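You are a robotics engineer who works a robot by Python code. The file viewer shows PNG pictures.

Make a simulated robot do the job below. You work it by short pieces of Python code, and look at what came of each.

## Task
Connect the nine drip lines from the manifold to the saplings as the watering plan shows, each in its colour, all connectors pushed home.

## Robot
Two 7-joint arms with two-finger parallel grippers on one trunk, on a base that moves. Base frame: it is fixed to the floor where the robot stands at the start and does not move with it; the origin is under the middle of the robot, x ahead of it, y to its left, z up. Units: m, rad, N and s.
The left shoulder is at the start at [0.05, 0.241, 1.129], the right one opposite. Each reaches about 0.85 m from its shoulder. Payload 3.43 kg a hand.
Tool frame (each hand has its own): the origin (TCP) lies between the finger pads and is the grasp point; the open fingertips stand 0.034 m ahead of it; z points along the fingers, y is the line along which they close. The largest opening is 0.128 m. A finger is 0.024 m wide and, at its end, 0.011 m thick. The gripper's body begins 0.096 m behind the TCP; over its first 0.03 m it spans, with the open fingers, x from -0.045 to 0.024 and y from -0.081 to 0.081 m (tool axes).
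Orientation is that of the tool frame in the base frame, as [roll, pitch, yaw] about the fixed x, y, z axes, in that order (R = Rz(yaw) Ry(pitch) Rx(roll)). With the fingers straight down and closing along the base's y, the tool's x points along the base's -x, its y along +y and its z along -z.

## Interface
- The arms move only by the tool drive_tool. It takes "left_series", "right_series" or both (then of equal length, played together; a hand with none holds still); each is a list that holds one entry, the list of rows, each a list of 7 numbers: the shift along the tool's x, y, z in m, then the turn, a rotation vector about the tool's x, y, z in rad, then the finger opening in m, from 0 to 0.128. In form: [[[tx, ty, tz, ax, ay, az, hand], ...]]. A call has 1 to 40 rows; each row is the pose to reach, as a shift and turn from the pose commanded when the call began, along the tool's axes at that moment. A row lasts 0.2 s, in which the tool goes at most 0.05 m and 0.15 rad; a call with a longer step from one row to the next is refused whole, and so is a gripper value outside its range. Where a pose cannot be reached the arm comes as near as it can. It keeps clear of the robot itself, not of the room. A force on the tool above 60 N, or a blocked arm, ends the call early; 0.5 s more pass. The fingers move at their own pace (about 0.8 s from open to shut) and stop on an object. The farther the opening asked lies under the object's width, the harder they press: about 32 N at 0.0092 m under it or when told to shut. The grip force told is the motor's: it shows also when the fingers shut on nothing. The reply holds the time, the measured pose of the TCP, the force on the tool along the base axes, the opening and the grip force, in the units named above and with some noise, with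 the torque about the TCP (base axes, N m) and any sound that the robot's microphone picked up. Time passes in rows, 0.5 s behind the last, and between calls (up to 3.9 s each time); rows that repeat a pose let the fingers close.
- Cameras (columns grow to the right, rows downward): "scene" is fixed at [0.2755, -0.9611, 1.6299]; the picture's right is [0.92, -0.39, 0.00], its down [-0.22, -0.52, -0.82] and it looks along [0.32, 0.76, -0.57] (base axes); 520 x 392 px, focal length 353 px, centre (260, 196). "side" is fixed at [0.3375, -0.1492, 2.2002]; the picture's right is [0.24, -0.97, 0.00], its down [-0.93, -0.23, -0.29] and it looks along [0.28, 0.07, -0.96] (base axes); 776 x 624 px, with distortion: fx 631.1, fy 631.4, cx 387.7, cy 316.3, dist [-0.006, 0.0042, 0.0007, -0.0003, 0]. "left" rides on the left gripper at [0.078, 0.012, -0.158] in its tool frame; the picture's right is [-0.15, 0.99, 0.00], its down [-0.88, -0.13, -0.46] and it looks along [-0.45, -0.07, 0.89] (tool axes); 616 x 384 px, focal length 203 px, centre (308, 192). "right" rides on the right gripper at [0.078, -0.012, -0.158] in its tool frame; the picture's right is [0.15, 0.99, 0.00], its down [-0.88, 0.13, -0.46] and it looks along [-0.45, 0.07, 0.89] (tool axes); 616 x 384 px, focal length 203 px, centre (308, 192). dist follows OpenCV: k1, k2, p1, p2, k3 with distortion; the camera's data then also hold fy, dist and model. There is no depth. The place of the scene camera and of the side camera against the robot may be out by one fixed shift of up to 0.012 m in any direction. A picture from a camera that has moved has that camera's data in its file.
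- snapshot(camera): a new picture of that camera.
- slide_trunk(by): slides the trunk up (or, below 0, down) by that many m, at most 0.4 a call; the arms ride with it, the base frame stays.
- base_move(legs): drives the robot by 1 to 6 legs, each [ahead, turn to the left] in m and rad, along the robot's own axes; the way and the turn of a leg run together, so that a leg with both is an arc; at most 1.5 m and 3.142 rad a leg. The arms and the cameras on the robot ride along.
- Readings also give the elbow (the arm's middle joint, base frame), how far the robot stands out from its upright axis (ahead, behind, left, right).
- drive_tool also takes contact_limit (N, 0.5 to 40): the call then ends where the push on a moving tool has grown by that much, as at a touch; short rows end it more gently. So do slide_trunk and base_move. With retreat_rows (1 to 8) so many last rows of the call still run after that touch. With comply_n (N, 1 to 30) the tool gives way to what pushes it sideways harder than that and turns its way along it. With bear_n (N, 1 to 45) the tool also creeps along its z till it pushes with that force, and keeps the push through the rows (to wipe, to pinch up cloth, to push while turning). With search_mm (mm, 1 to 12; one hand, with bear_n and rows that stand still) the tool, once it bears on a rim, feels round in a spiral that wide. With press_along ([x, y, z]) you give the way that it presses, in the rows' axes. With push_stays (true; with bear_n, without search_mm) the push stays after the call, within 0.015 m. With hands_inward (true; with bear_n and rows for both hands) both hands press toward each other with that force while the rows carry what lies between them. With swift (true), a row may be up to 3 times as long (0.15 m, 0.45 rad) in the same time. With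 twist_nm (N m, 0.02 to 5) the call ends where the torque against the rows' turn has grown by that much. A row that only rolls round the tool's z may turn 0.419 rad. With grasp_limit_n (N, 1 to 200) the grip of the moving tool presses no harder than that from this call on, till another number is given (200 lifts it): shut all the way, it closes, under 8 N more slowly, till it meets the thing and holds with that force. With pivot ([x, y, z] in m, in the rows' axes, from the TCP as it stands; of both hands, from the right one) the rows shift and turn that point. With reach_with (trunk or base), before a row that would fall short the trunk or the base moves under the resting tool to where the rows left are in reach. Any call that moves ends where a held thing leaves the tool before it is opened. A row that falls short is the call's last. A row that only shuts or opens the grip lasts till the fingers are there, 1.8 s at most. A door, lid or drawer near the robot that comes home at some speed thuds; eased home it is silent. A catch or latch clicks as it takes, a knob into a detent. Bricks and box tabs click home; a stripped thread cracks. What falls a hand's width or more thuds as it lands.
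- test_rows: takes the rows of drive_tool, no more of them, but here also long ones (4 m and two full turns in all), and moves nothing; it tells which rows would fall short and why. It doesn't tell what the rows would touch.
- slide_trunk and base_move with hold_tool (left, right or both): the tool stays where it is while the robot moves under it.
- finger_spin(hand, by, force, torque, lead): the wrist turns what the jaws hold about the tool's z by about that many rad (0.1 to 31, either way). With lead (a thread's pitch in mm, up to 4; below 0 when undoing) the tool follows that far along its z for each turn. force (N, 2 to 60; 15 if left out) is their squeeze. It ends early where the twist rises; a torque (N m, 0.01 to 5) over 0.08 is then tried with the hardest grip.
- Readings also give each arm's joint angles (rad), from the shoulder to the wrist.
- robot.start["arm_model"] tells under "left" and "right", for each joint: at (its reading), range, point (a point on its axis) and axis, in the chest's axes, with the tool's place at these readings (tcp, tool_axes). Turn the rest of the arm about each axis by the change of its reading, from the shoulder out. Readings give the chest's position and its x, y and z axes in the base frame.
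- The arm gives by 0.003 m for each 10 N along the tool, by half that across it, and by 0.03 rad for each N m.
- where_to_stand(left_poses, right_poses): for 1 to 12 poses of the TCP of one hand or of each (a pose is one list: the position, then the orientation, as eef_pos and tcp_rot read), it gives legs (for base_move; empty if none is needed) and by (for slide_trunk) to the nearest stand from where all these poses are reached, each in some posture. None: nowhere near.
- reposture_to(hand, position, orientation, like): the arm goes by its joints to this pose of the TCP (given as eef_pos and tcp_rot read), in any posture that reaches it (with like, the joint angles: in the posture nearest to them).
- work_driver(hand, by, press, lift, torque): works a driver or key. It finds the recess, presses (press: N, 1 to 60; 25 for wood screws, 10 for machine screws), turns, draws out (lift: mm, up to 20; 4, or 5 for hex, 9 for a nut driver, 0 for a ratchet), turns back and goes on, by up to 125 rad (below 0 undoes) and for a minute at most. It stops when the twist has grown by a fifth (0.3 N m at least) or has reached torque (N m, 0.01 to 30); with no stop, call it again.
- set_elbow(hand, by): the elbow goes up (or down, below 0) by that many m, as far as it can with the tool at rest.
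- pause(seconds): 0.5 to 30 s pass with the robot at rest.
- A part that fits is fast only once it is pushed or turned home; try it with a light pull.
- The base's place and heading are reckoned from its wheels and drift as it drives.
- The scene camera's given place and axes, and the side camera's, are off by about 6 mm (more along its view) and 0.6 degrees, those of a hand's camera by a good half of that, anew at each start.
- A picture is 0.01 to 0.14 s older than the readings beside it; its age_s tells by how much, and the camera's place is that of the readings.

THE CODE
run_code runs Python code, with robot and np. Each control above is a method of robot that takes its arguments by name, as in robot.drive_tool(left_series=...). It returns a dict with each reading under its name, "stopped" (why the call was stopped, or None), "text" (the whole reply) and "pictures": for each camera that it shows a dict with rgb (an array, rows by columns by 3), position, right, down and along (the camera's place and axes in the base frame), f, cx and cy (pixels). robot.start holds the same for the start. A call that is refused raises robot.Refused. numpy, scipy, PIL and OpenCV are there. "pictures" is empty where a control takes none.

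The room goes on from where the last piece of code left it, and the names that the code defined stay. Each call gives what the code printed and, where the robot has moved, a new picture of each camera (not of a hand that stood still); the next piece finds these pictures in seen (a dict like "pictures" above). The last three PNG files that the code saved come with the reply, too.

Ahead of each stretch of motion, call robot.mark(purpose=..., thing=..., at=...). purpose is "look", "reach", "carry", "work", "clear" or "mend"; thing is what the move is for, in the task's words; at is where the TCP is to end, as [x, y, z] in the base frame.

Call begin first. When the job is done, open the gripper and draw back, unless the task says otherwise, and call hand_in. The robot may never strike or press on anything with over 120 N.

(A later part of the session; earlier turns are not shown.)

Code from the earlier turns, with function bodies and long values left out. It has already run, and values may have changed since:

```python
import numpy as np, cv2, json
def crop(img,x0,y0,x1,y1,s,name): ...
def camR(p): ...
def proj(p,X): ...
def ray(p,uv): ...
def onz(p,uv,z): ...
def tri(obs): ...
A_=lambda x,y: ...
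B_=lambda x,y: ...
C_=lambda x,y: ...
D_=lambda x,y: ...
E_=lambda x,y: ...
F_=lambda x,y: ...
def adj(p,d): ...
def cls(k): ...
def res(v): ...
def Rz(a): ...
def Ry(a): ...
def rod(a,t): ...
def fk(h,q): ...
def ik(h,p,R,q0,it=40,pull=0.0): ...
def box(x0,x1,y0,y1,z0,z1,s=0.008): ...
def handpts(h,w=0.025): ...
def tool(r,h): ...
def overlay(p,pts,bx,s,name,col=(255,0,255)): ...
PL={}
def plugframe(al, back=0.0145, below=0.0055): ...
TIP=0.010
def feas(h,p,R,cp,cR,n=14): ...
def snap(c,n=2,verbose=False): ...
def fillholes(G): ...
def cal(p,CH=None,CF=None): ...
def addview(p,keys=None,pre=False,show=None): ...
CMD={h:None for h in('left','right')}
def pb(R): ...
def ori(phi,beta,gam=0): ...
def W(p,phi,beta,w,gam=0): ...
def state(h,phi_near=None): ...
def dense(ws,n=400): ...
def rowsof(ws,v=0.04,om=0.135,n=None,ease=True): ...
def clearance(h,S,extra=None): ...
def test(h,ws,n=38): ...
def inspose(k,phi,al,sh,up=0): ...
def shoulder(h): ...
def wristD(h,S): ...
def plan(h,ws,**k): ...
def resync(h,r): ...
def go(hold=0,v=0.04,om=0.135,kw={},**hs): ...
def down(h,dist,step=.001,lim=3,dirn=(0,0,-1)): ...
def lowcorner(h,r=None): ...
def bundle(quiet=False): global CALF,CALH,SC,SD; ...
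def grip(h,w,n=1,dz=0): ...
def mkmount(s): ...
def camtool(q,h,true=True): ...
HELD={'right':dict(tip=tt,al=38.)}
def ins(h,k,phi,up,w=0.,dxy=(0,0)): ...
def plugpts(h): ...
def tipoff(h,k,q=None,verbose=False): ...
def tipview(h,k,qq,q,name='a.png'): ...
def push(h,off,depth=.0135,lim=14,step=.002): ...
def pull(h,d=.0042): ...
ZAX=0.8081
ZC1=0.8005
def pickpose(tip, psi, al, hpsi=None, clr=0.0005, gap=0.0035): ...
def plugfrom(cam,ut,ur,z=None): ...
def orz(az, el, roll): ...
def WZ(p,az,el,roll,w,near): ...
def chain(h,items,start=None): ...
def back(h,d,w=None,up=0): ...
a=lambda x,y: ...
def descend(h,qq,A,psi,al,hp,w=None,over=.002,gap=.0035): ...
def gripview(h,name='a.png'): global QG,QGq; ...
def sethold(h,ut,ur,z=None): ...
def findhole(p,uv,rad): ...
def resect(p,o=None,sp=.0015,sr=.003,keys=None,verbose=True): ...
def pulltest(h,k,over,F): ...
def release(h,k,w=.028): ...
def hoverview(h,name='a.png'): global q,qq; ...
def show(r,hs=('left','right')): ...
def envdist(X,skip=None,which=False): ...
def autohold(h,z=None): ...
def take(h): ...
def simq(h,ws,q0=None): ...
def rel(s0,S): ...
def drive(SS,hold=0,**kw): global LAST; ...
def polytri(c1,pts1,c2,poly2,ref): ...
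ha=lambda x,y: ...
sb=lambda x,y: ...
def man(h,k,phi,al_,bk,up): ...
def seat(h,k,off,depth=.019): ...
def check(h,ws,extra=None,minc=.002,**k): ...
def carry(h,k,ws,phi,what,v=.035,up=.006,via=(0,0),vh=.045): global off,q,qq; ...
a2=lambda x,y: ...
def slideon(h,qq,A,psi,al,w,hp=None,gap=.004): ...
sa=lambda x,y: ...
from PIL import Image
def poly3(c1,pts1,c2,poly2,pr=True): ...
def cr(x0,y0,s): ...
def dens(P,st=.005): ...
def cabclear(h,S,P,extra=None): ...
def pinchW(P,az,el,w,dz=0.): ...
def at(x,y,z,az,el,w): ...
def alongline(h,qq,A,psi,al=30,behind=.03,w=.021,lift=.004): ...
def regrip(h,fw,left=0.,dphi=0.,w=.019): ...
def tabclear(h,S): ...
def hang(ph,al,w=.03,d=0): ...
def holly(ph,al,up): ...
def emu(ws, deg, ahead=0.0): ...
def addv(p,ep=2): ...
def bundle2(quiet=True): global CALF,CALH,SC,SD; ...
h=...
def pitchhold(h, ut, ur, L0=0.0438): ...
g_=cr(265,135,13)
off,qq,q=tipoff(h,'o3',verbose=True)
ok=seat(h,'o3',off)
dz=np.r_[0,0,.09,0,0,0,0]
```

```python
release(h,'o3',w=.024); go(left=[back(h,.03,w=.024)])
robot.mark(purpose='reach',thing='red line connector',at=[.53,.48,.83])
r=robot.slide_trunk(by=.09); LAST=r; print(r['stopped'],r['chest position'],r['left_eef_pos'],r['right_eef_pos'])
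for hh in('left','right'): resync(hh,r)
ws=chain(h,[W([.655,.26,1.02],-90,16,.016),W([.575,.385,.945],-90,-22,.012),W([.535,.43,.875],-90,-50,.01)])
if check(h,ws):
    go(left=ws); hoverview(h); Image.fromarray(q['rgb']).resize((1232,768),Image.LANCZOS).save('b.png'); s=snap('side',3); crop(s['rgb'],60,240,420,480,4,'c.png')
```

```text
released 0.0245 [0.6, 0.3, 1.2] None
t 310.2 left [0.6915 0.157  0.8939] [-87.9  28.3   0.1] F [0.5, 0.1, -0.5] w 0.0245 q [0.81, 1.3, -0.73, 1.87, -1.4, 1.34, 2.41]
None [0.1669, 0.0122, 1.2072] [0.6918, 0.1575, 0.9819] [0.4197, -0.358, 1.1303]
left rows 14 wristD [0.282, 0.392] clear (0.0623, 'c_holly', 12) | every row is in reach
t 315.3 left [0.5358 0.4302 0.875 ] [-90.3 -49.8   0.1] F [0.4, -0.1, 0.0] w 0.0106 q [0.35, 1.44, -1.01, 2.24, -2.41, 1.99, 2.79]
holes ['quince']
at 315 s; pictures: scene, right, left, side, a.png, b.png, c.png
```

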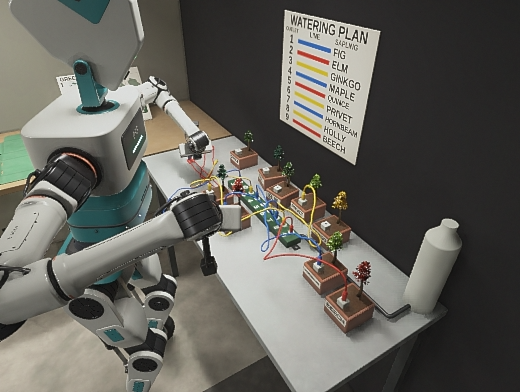

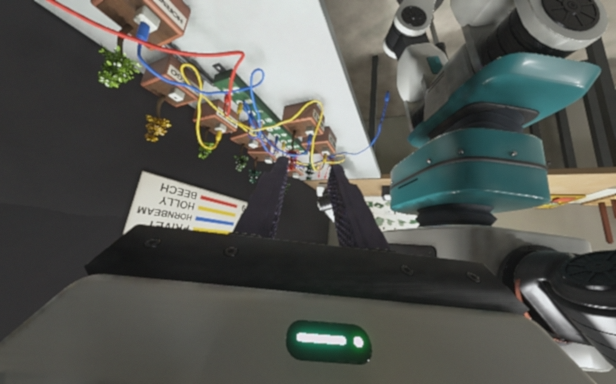

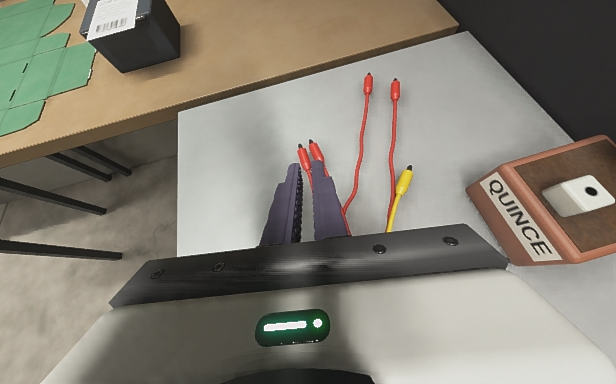

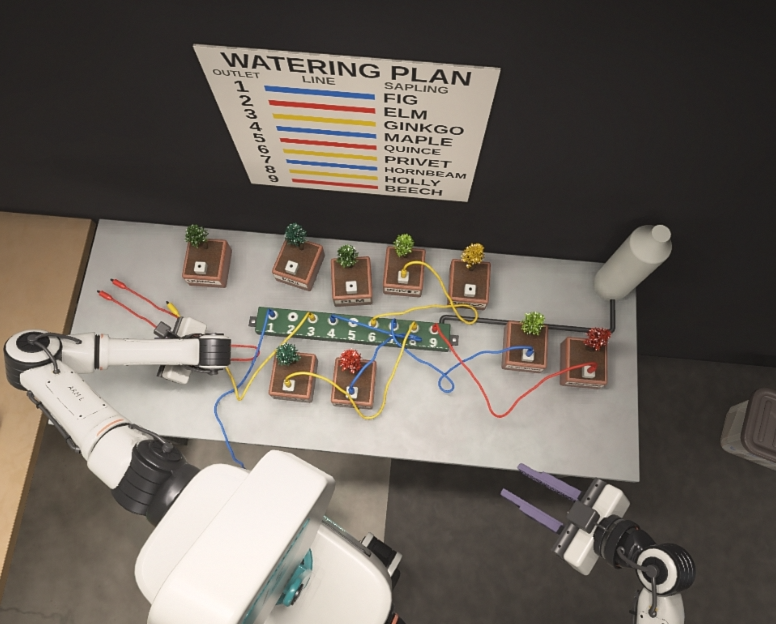

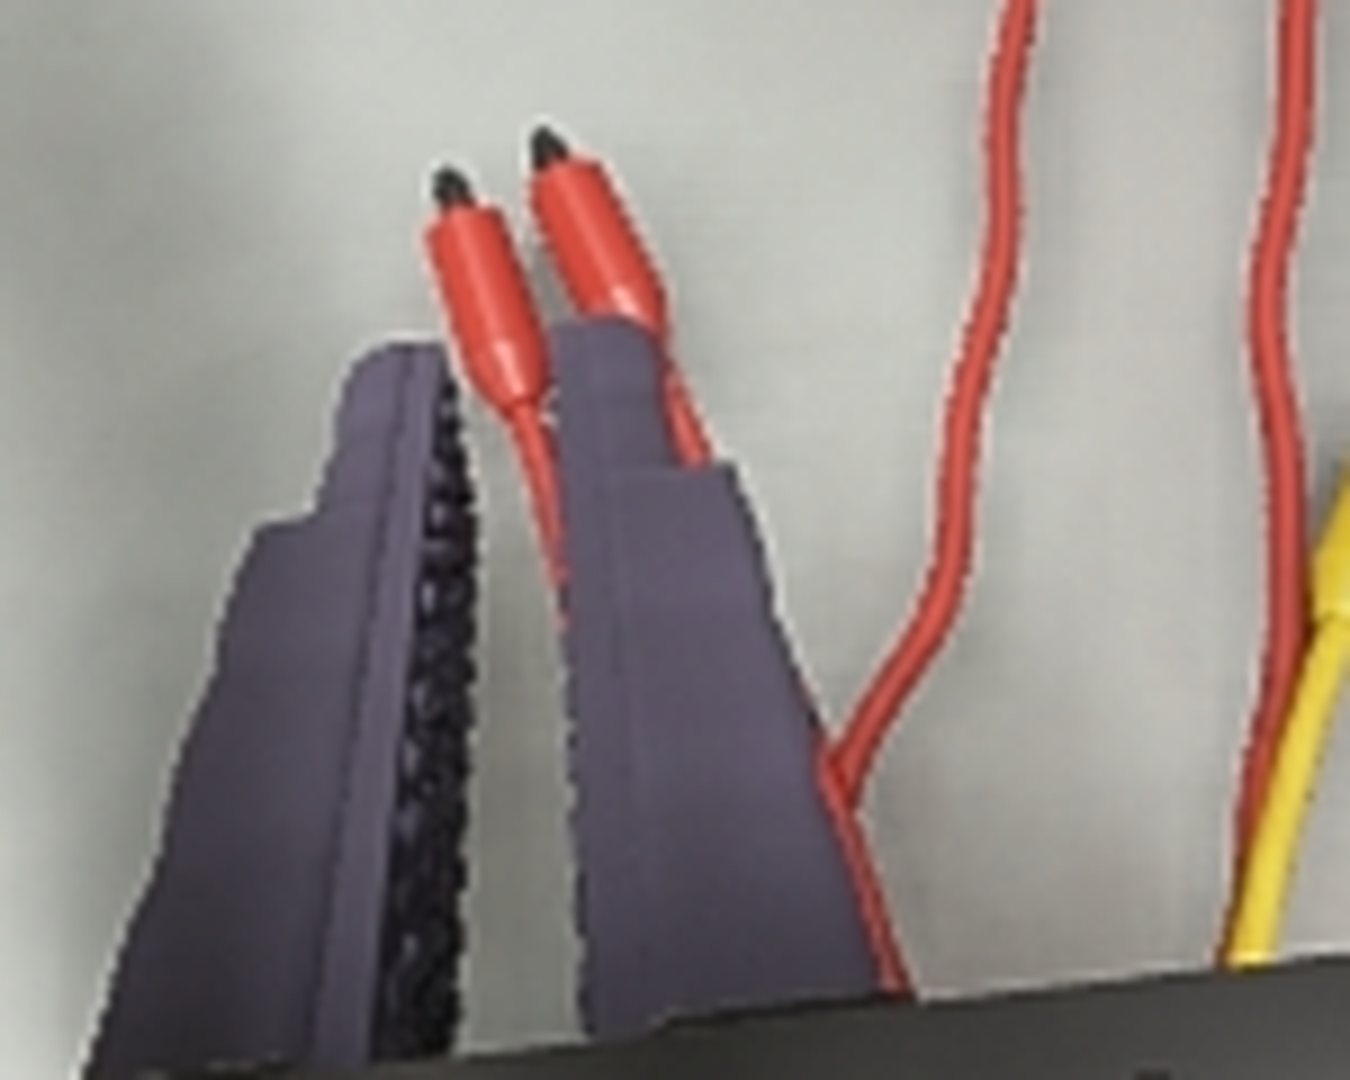

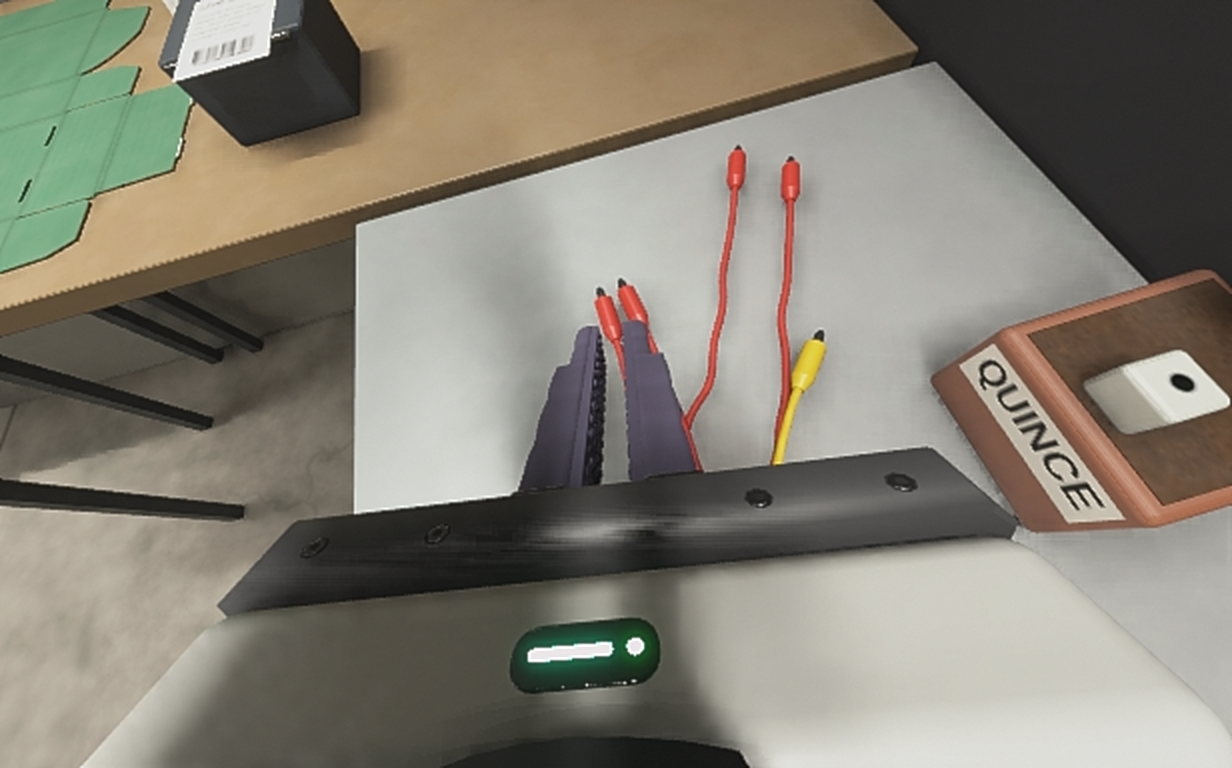

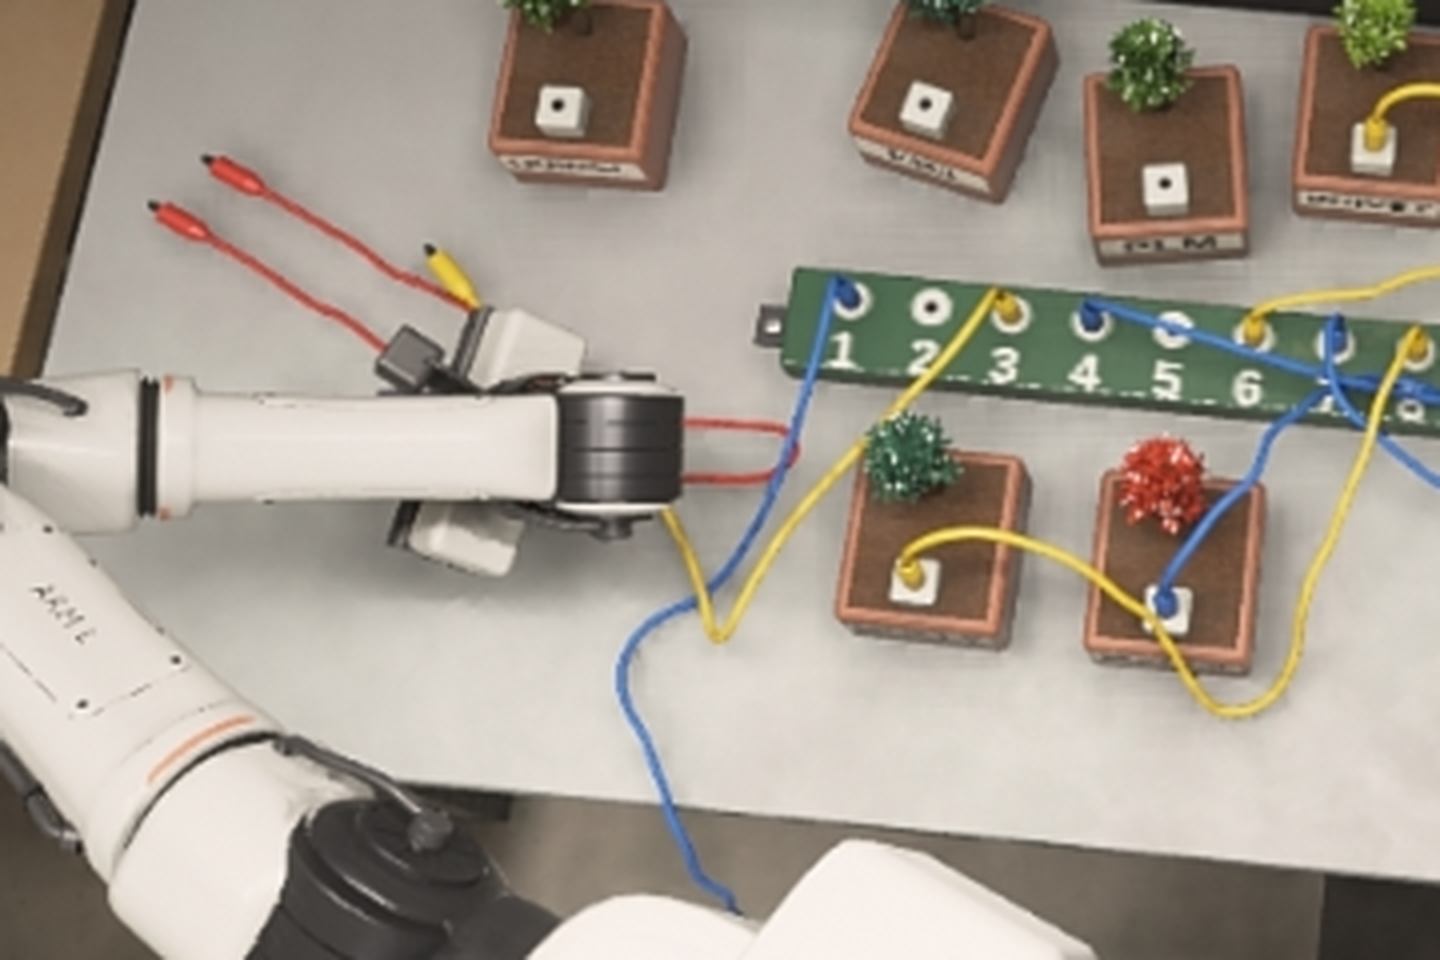

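```python
A,psi=plugfrom(qq,a(445,168),a(520,405)); A1,psi1=plugfrom(qq,a(541,127),a(648,338))
print([np.round(onz(qq,a(*u),z),4) for u,z in(((540,480),.808),((562,580),.809),((690,430),.806),((830,780),.808))])
pt,Rt=camtool(qq,h); print(pt,state(h))
for hp,al in((94,31),(90,31),(94,33)):
    d_=np.array([np.cos(np.radians(hp)),np.sin(np.radians(hp)),0]); p,R,sh,dd=pickpose(A,psi,al,hp); x=W(p,hp-180,al-90,.02); xb=x.copy(); xb[:3]-=d_*.036; x0=xb.copy(); x0[2]+=.015
    ws=chain(h,[x0,xb,x]); check(h,ws); print(np.round(simq(h,ws)[-1],2),'corner',xb[:3]+R@[-.012,0,.034])
```

```text
plug [0.5273 0.5268 0.8076] 99.6 len 0.0439
plug [0.5425 0.5316 0.8076] 105.7 len 0.0418
[array([0.5361, 0.4719, 0.808 ]), array([0.5375, 0.4559, 0.809 ]), array([0.5579, 0.4774, 0.806 ]), array([0.5686, 0.4234, 0.808 ])]
[0.5354 0.4292 0.8758] [  0.535   0.43    0.875 270.    -50.      0.      0.01 ]
left rows 5 wristD [0.31, 0.364] clear (0.0346, 'c_holly', 0) | every row is in reach
[ 0.91  1.36 -1.8   2.   -2.42  1.88  2.92  0.  ] corner [0.5342 0.4654 0.801 ]
left rows 5 wristD [0.307, 0.353] clear (0.0317, 'c_holly', 0) | every row is in reach
[ 0.86  1.37 -1.78  2.04 -2.49  1.88  2.91  0.  ] corner [0.5318 0.4653 0.801 ]
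left rows 5 wristD [0.311, 0.359] clear (0.038, 'c_holly', 0) | every row is in reach
[ 0.7   1.39 -1.56  2.02 -2.45  1.88  2.88  0.  ] corner [0.5343 0.4647 0.801 ]
at 315 s; pictures: scene, side
```

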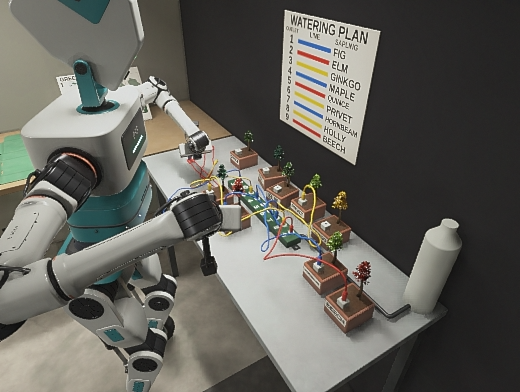

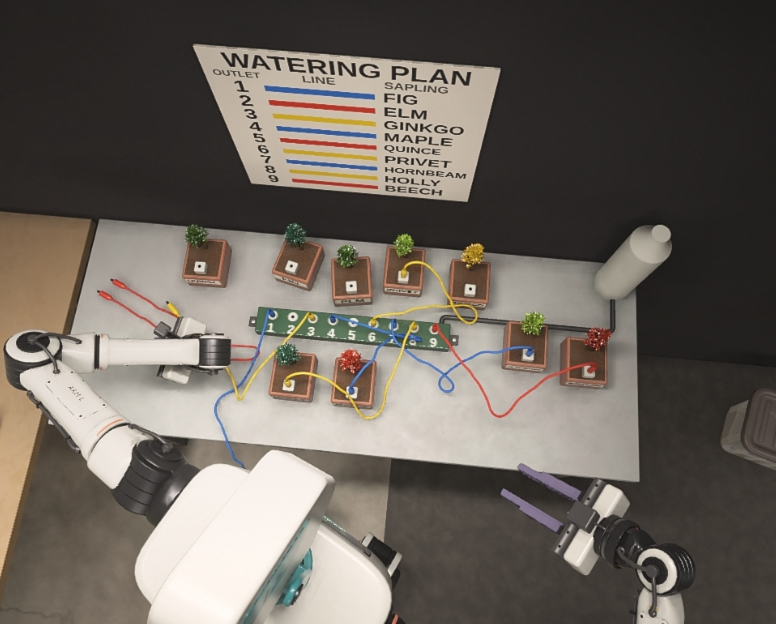

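```python
hp,al=94,31; d_=np.array([np.cos(np.radians(hp)),np.sin(np.radians(hp)),0]); n_=np.array([-d_[1],d_[0],0])
p,R,sh,dd=pickpose(A,psi,al,hp); dlt=state(h)[:3]-pt
xb=W(p-d_*.036+[.0012,0,0]+dlt,hp-180,al-90,.010); x0=xb.copy(); x0[2]+=.013
ws=chain(h,[x0]); go(left=ws); hoverview(h); pt,Rt=camtool(qq,h); print('corner',pt+Rt@[-.012,0,.034])
```

```text
t 316.4 left [0.5381 0.4437 0.8412] [-86.  -59.1   0.2] F [0.3, 0.0, 0.1] w 0.0106 q [0.83, 1.3, -1.64, 2.04, -2.39, 2.01, 2.93]
holes []
corner [0.5369 0.4651 0.8149]
at 316 s; pictures: scene, left, side, a.png
```

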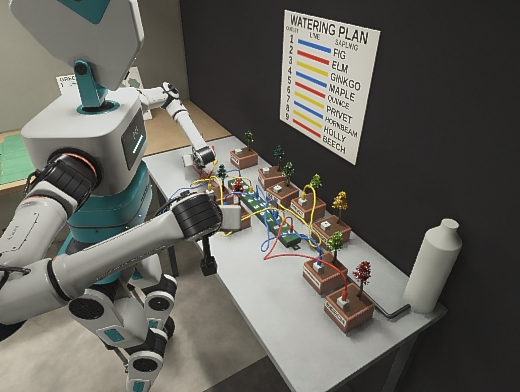

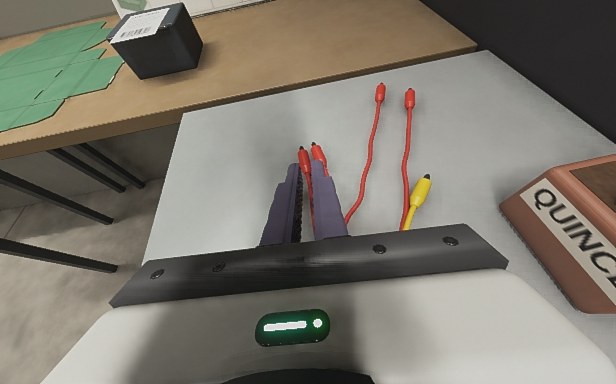

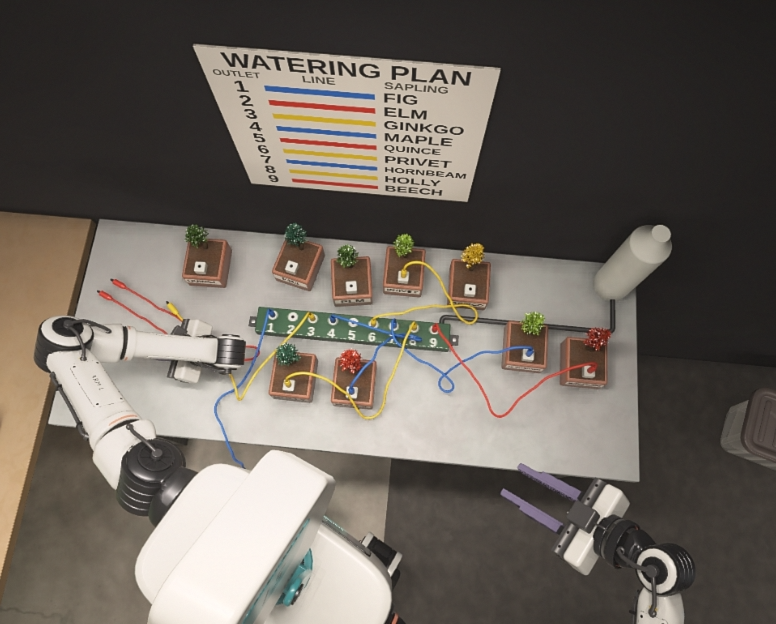

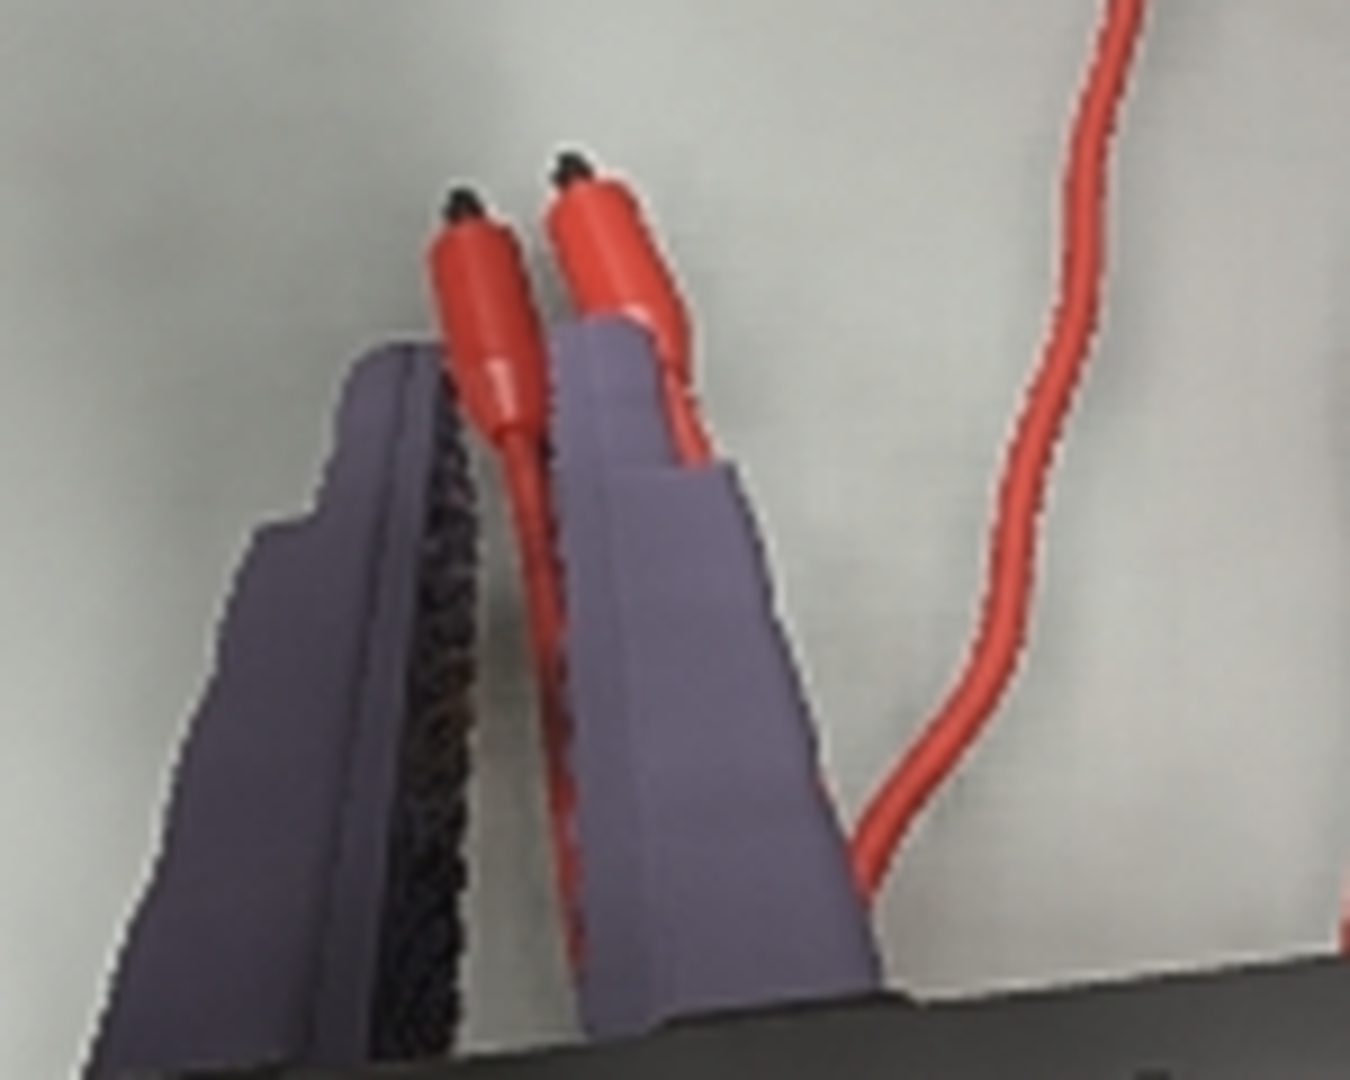

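```python
print([np.round(Rt.T@(onz(qq,a(*u),z)-pt),4) for u,z in(((530,520),.807),((548,660),.808),((690,430),.806))])
dz_=(pt+Rt@[-.012,0,.034])[2]-ZC1; s=state(h)
S=[s+np.r_[0,0,-z,0,0,0,0] for z in list(np.linspace(0,dz_-.003,4)[1:])+[dz_-.0018,dz_-.0006,dz_+.0004]]
r=drive({h:np.array(S)},contact_limit=3); show(r,[h])
if CMD[h][2]<s[2]-dz_+.003:
    s=state(h); s[2]+=.0004 if r['stopped'] else 0; S=[s+np.r_[-n_*.006*f,0,0,0,.022*f] for f in(.33,.66,1,1)]
    r=drive({h:np.array(S)}); show(r,[h]); hoverview(h); pt,Rt=camtool(qq,h); print('corner',pt+Rt@[-.012,0,.034])
```

```text
[array([-0.0154,  0.0003,  0.0439]), array([-0.025 ,  0.0008,  0.0258]), array([-0.0106,  0.0212,  0.0538])]
t 317.8 left [0.5374 0.4436 0.8281] [-86.1 -59.1   0. ] F [-0.5, 0.8, 1.8] w 0.0105 q [0.81, 1.27, -1.65, 2.0, -2.4, 1.98, 2.94]
t 318.6 left [0.5425 0.4421 0.8275] [-85.4 -59.1   0.7] F [-1.5, -1.0, 2.8] w 0.033 q [0.81, 1.26, -1.64, 1.98, -2.4, 1.98, 2.94]
holes []
corner [0.5413 0.4665 0.7998]
at 319 s; pictures: scene, left, side, a.png
```

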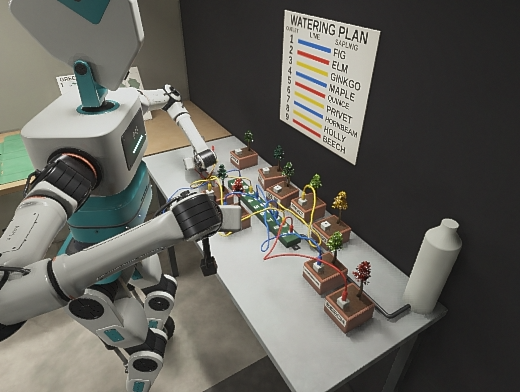

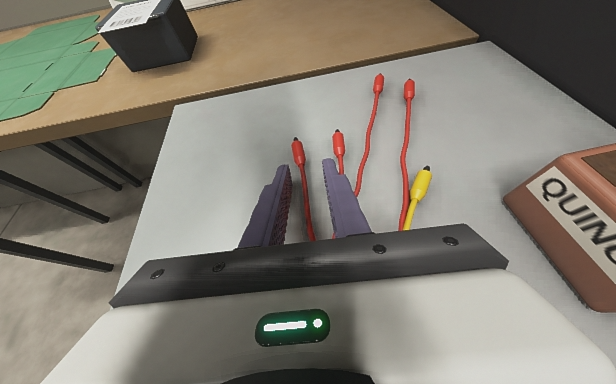

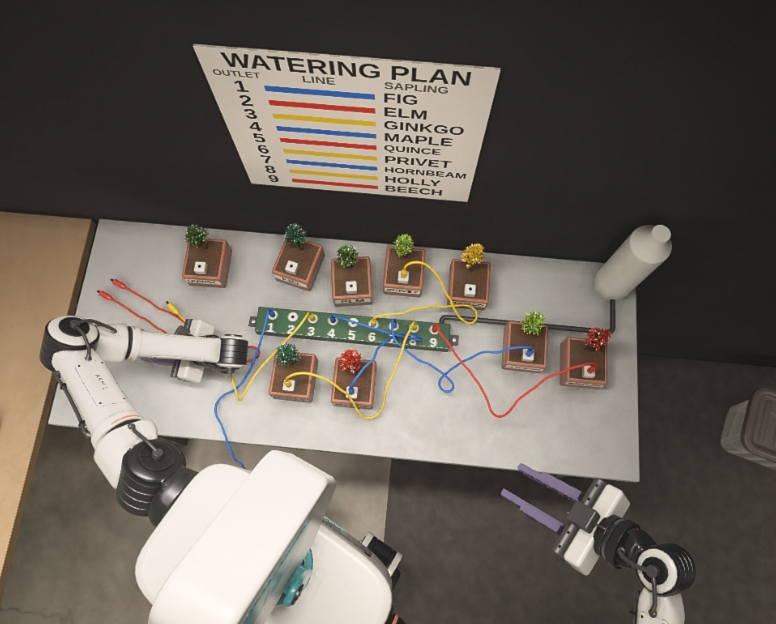

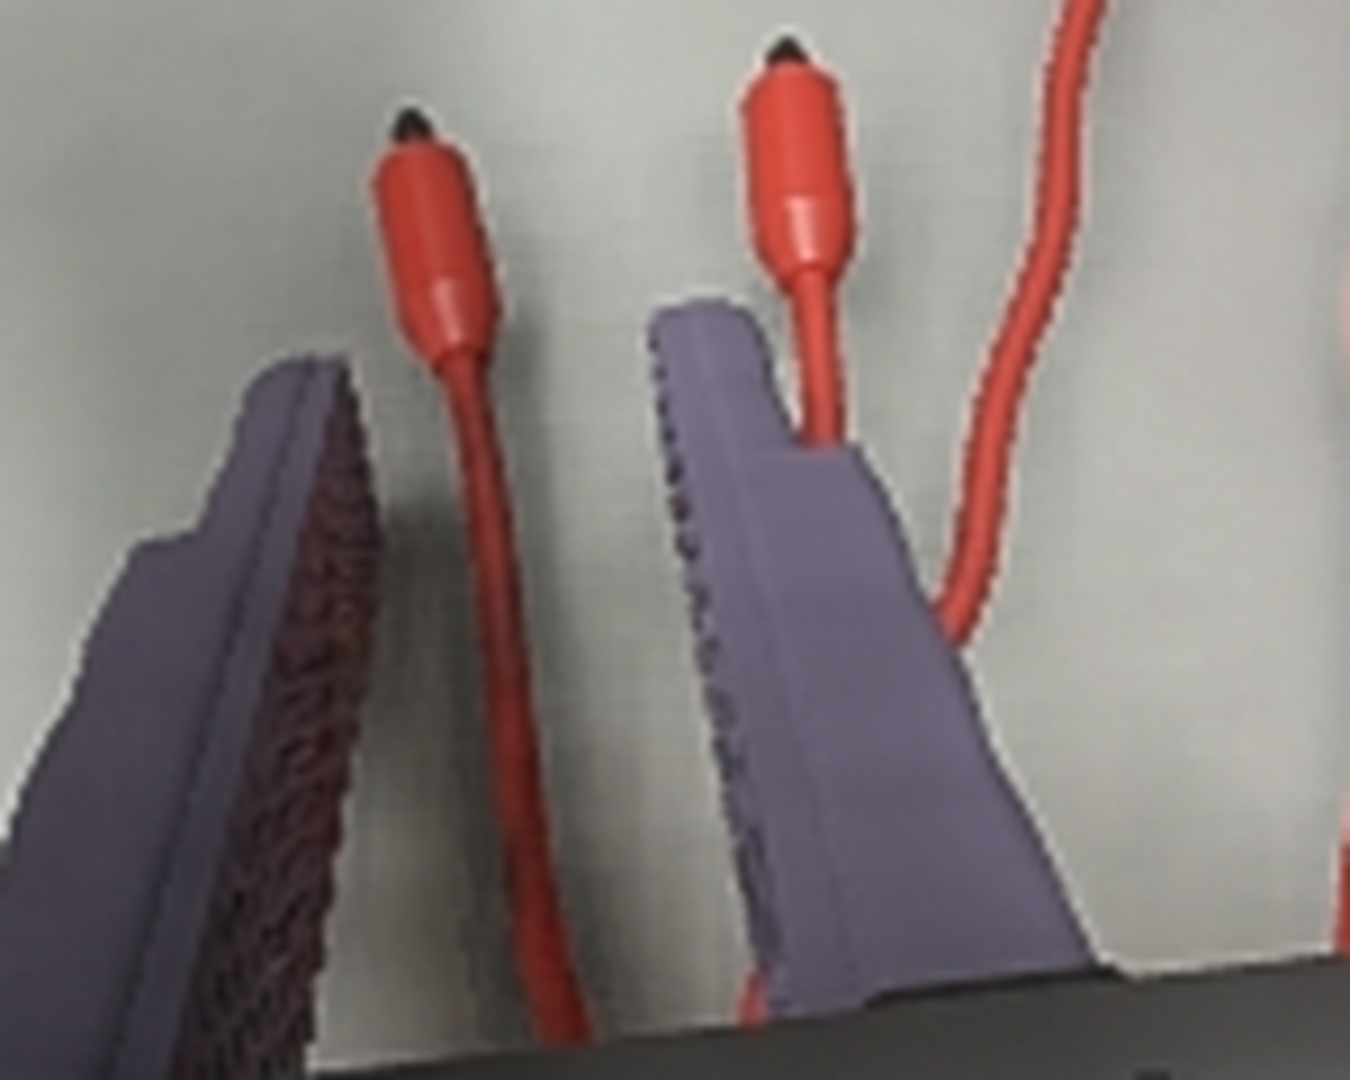

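```python
A,psi=plugfrom(qq,a(409,109),a(461,358),z=.8073)
slideon(h,qq,A+n_*.0012,psi,31,.021,hp=96,gap=.0042)
print(take(h))
```

```text
plug [0.5273 0.5299 0.8068] 99.7 len 0.0447
forward 0.0379943084586347 rest [-0.0056 -0.0006  0.0024]
t 322.0 left [0.5339 0.4792 0.8289] [-83.7 -59.    0.5] F [-0.1, 0.0, 0.1] w 0.0218 q [0.78, 1.36, -1.64, 1.98, -2.42, 1.9, 2.91]
  STOP stopped in row 13 (left hand): the force on the tool changed by as much as was asked; the 
t 322.5 left [0.5339 0.4792 0.8288] [-83.7 -59.    0.5] F [-0.16, -0.15, -0.24] w 0.0118 q [0.78, 1.36, -1.64, 1.98, -2.42, 1.9, 2.91]
C1 [0.5317 0.5034 0.7994] [-83.8 -59.    0.4] []
tip [0.0072 0.0014 0.05  ] planned [0.0078 0.     0.0531] al 31.0 gap 0.0012
True
at 323 s; pictures: scene, left, side, g.png
```

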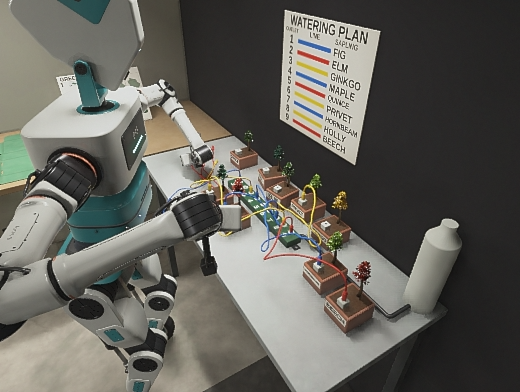

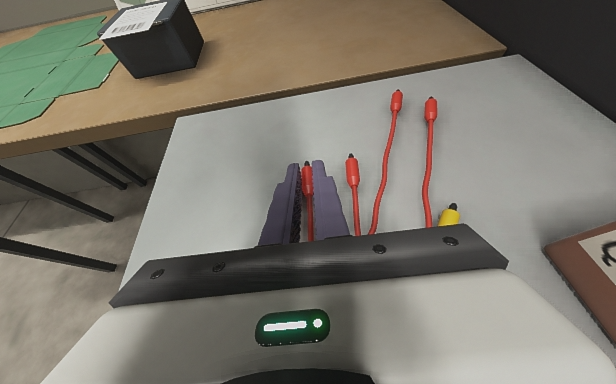

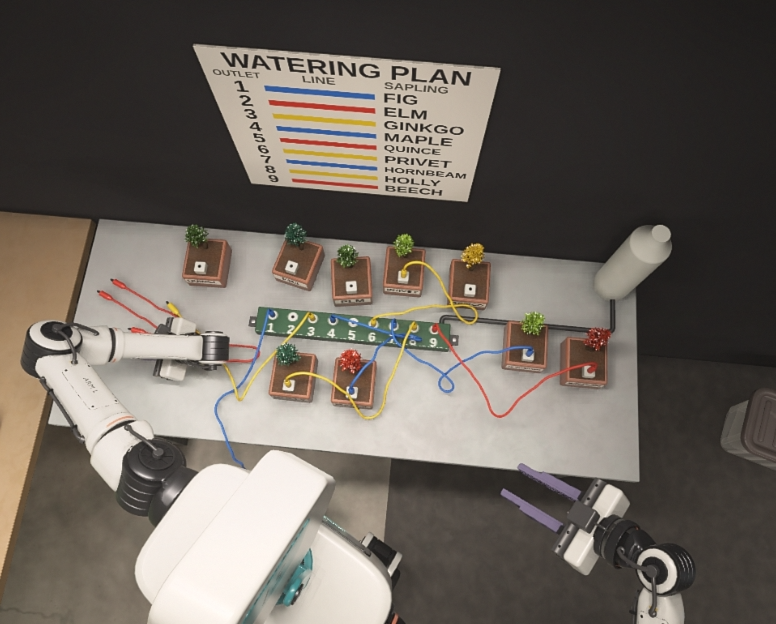

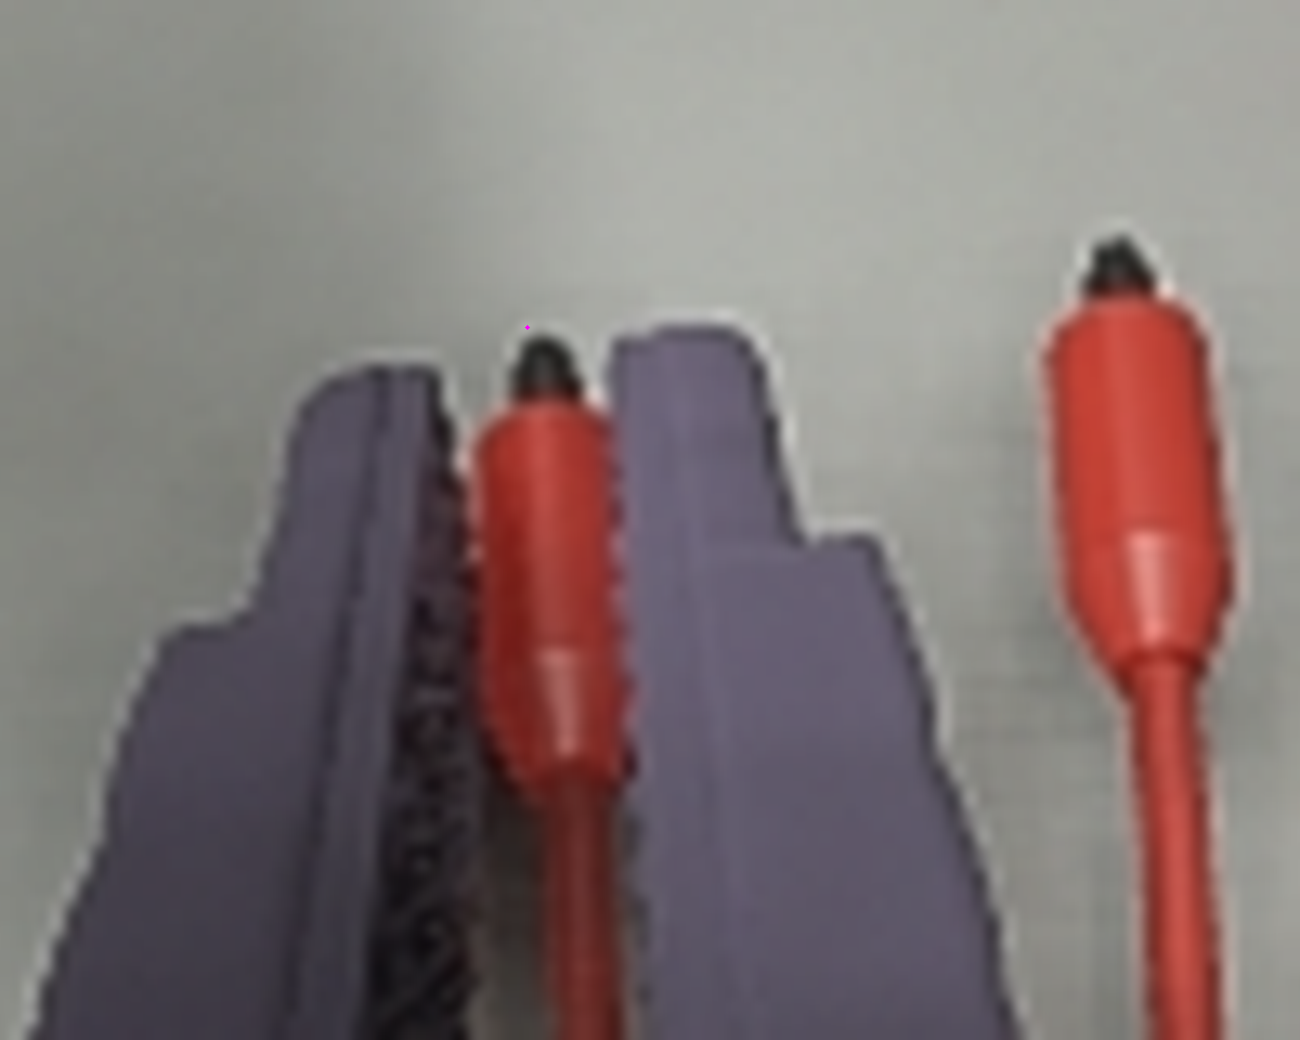

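```python
QGq=adj(QGq,np.r_[0,0,.0008,0,0,0]); pitchhold(h,g_(543,337),g_(580,778))
ws=chain(h,[W([.54,.468,.865],-85,-46,0),W([.60,.38,.955],-85,-15,0),W([.672,.235,1.005],-84,14,0),ins(h,'o5',-82,.125,dxy=(0,.035))])
if check(h,ws,extra=plugpts(h)):
    robot.mark(purpose='carry',thing='red line to outlet 5',at=ins(h,'o5',-82,-.01)[:3].tolist())
    go(left=ws,v=.032); q=snap(h,3); qq,_,o=resect(q); Image.fromarray(q['rgb']).resize((1540,960),Image.LANCZOS).save('b.png'); s=snap('side',3); crop(s['rgb'],60,240,420,480,4,'c.png')
```

```text
pitch 0.0 al 31.0 tip [0.0072 0.0013 0.0515] yaw 0.4 gap 0.0025
left rows 16 wristD [0.307, 0.392] clear (0.0728, 'c_holly', 11) | every row is in reach
t 326.7 left [0.705  0.0862 0.9997] [-81.9  30.6  -0.2] F [0.0, -0.1, -0.1] w 0.0116 q [1.2, 1.19, -1.13, 1.87, -1.44, 1.22, 2.68]
left before {'o5': (0.5, 0.2), 'elm': (0.5, 0.2), 'ginkgo': (0.1, -0.0)} 
 d [-0.0007  0.0005  0.     -0.0003  0.0003  0.0003] rms after 0.05
at 327 s; pictures: scene, left, side, b.png, c.png
```

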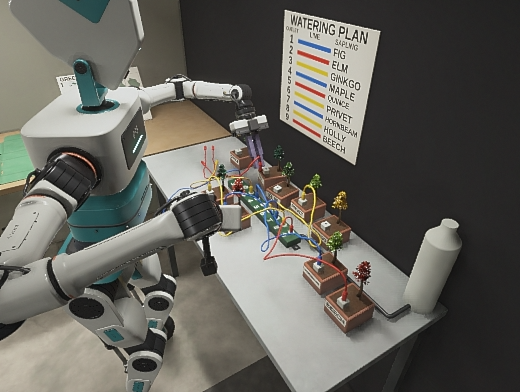

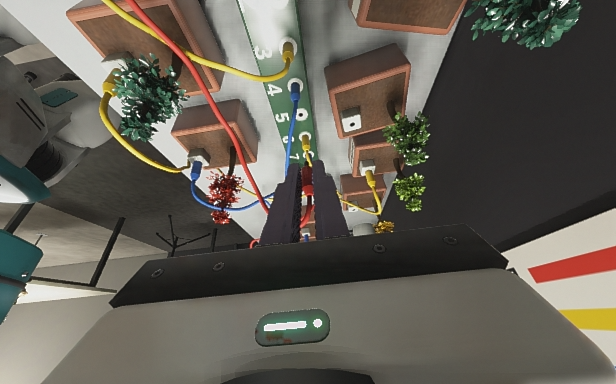

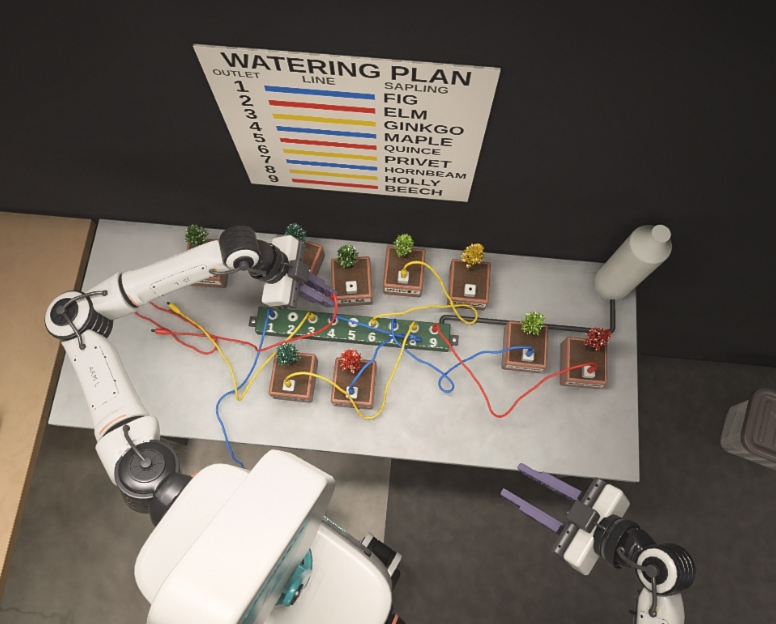

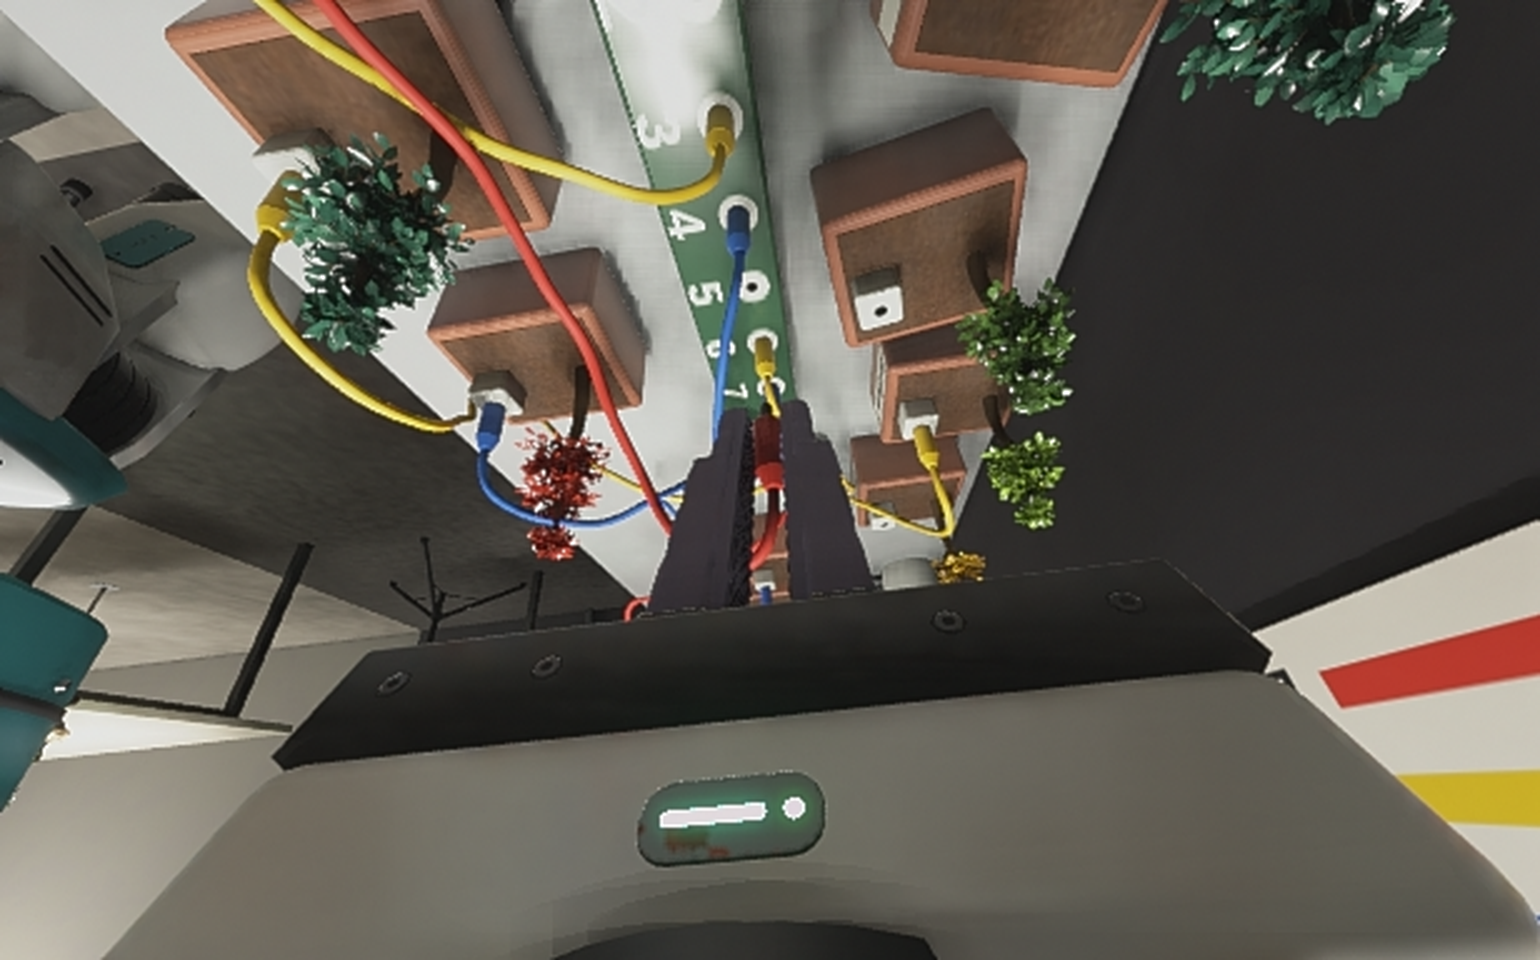

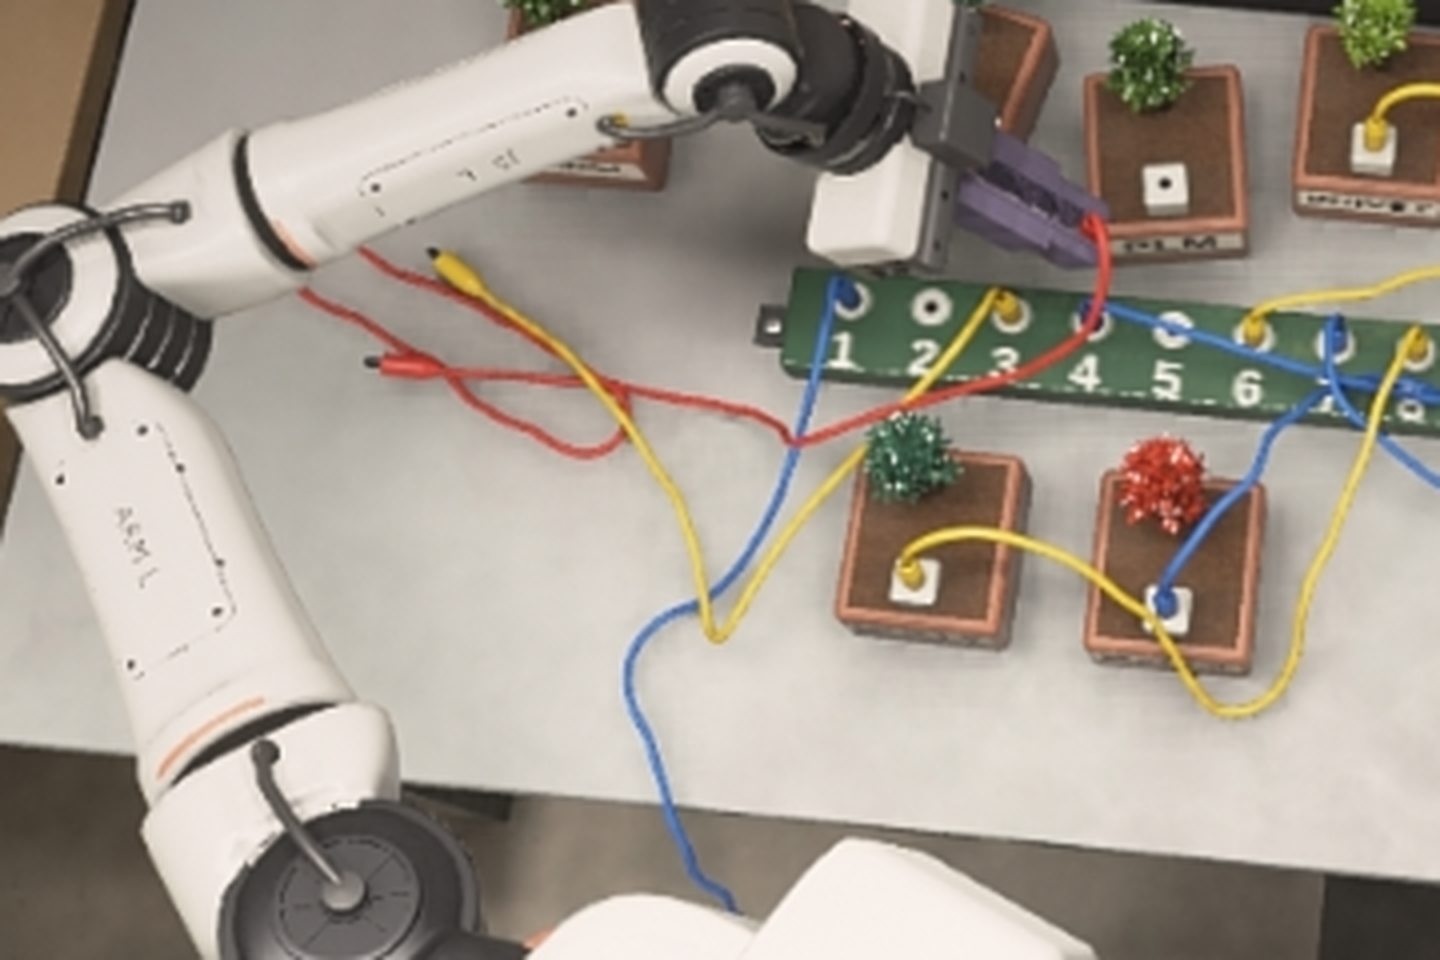

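```python
s2=snap('scene',6); crop(s2['rgb'],235,170,305,240,16,'d.png'); s=snap('side',4); crop(s['rgb'],315,295,405,355,14,'c.png')
```

```text
at 327 s; pictures: d.png, c.png
```

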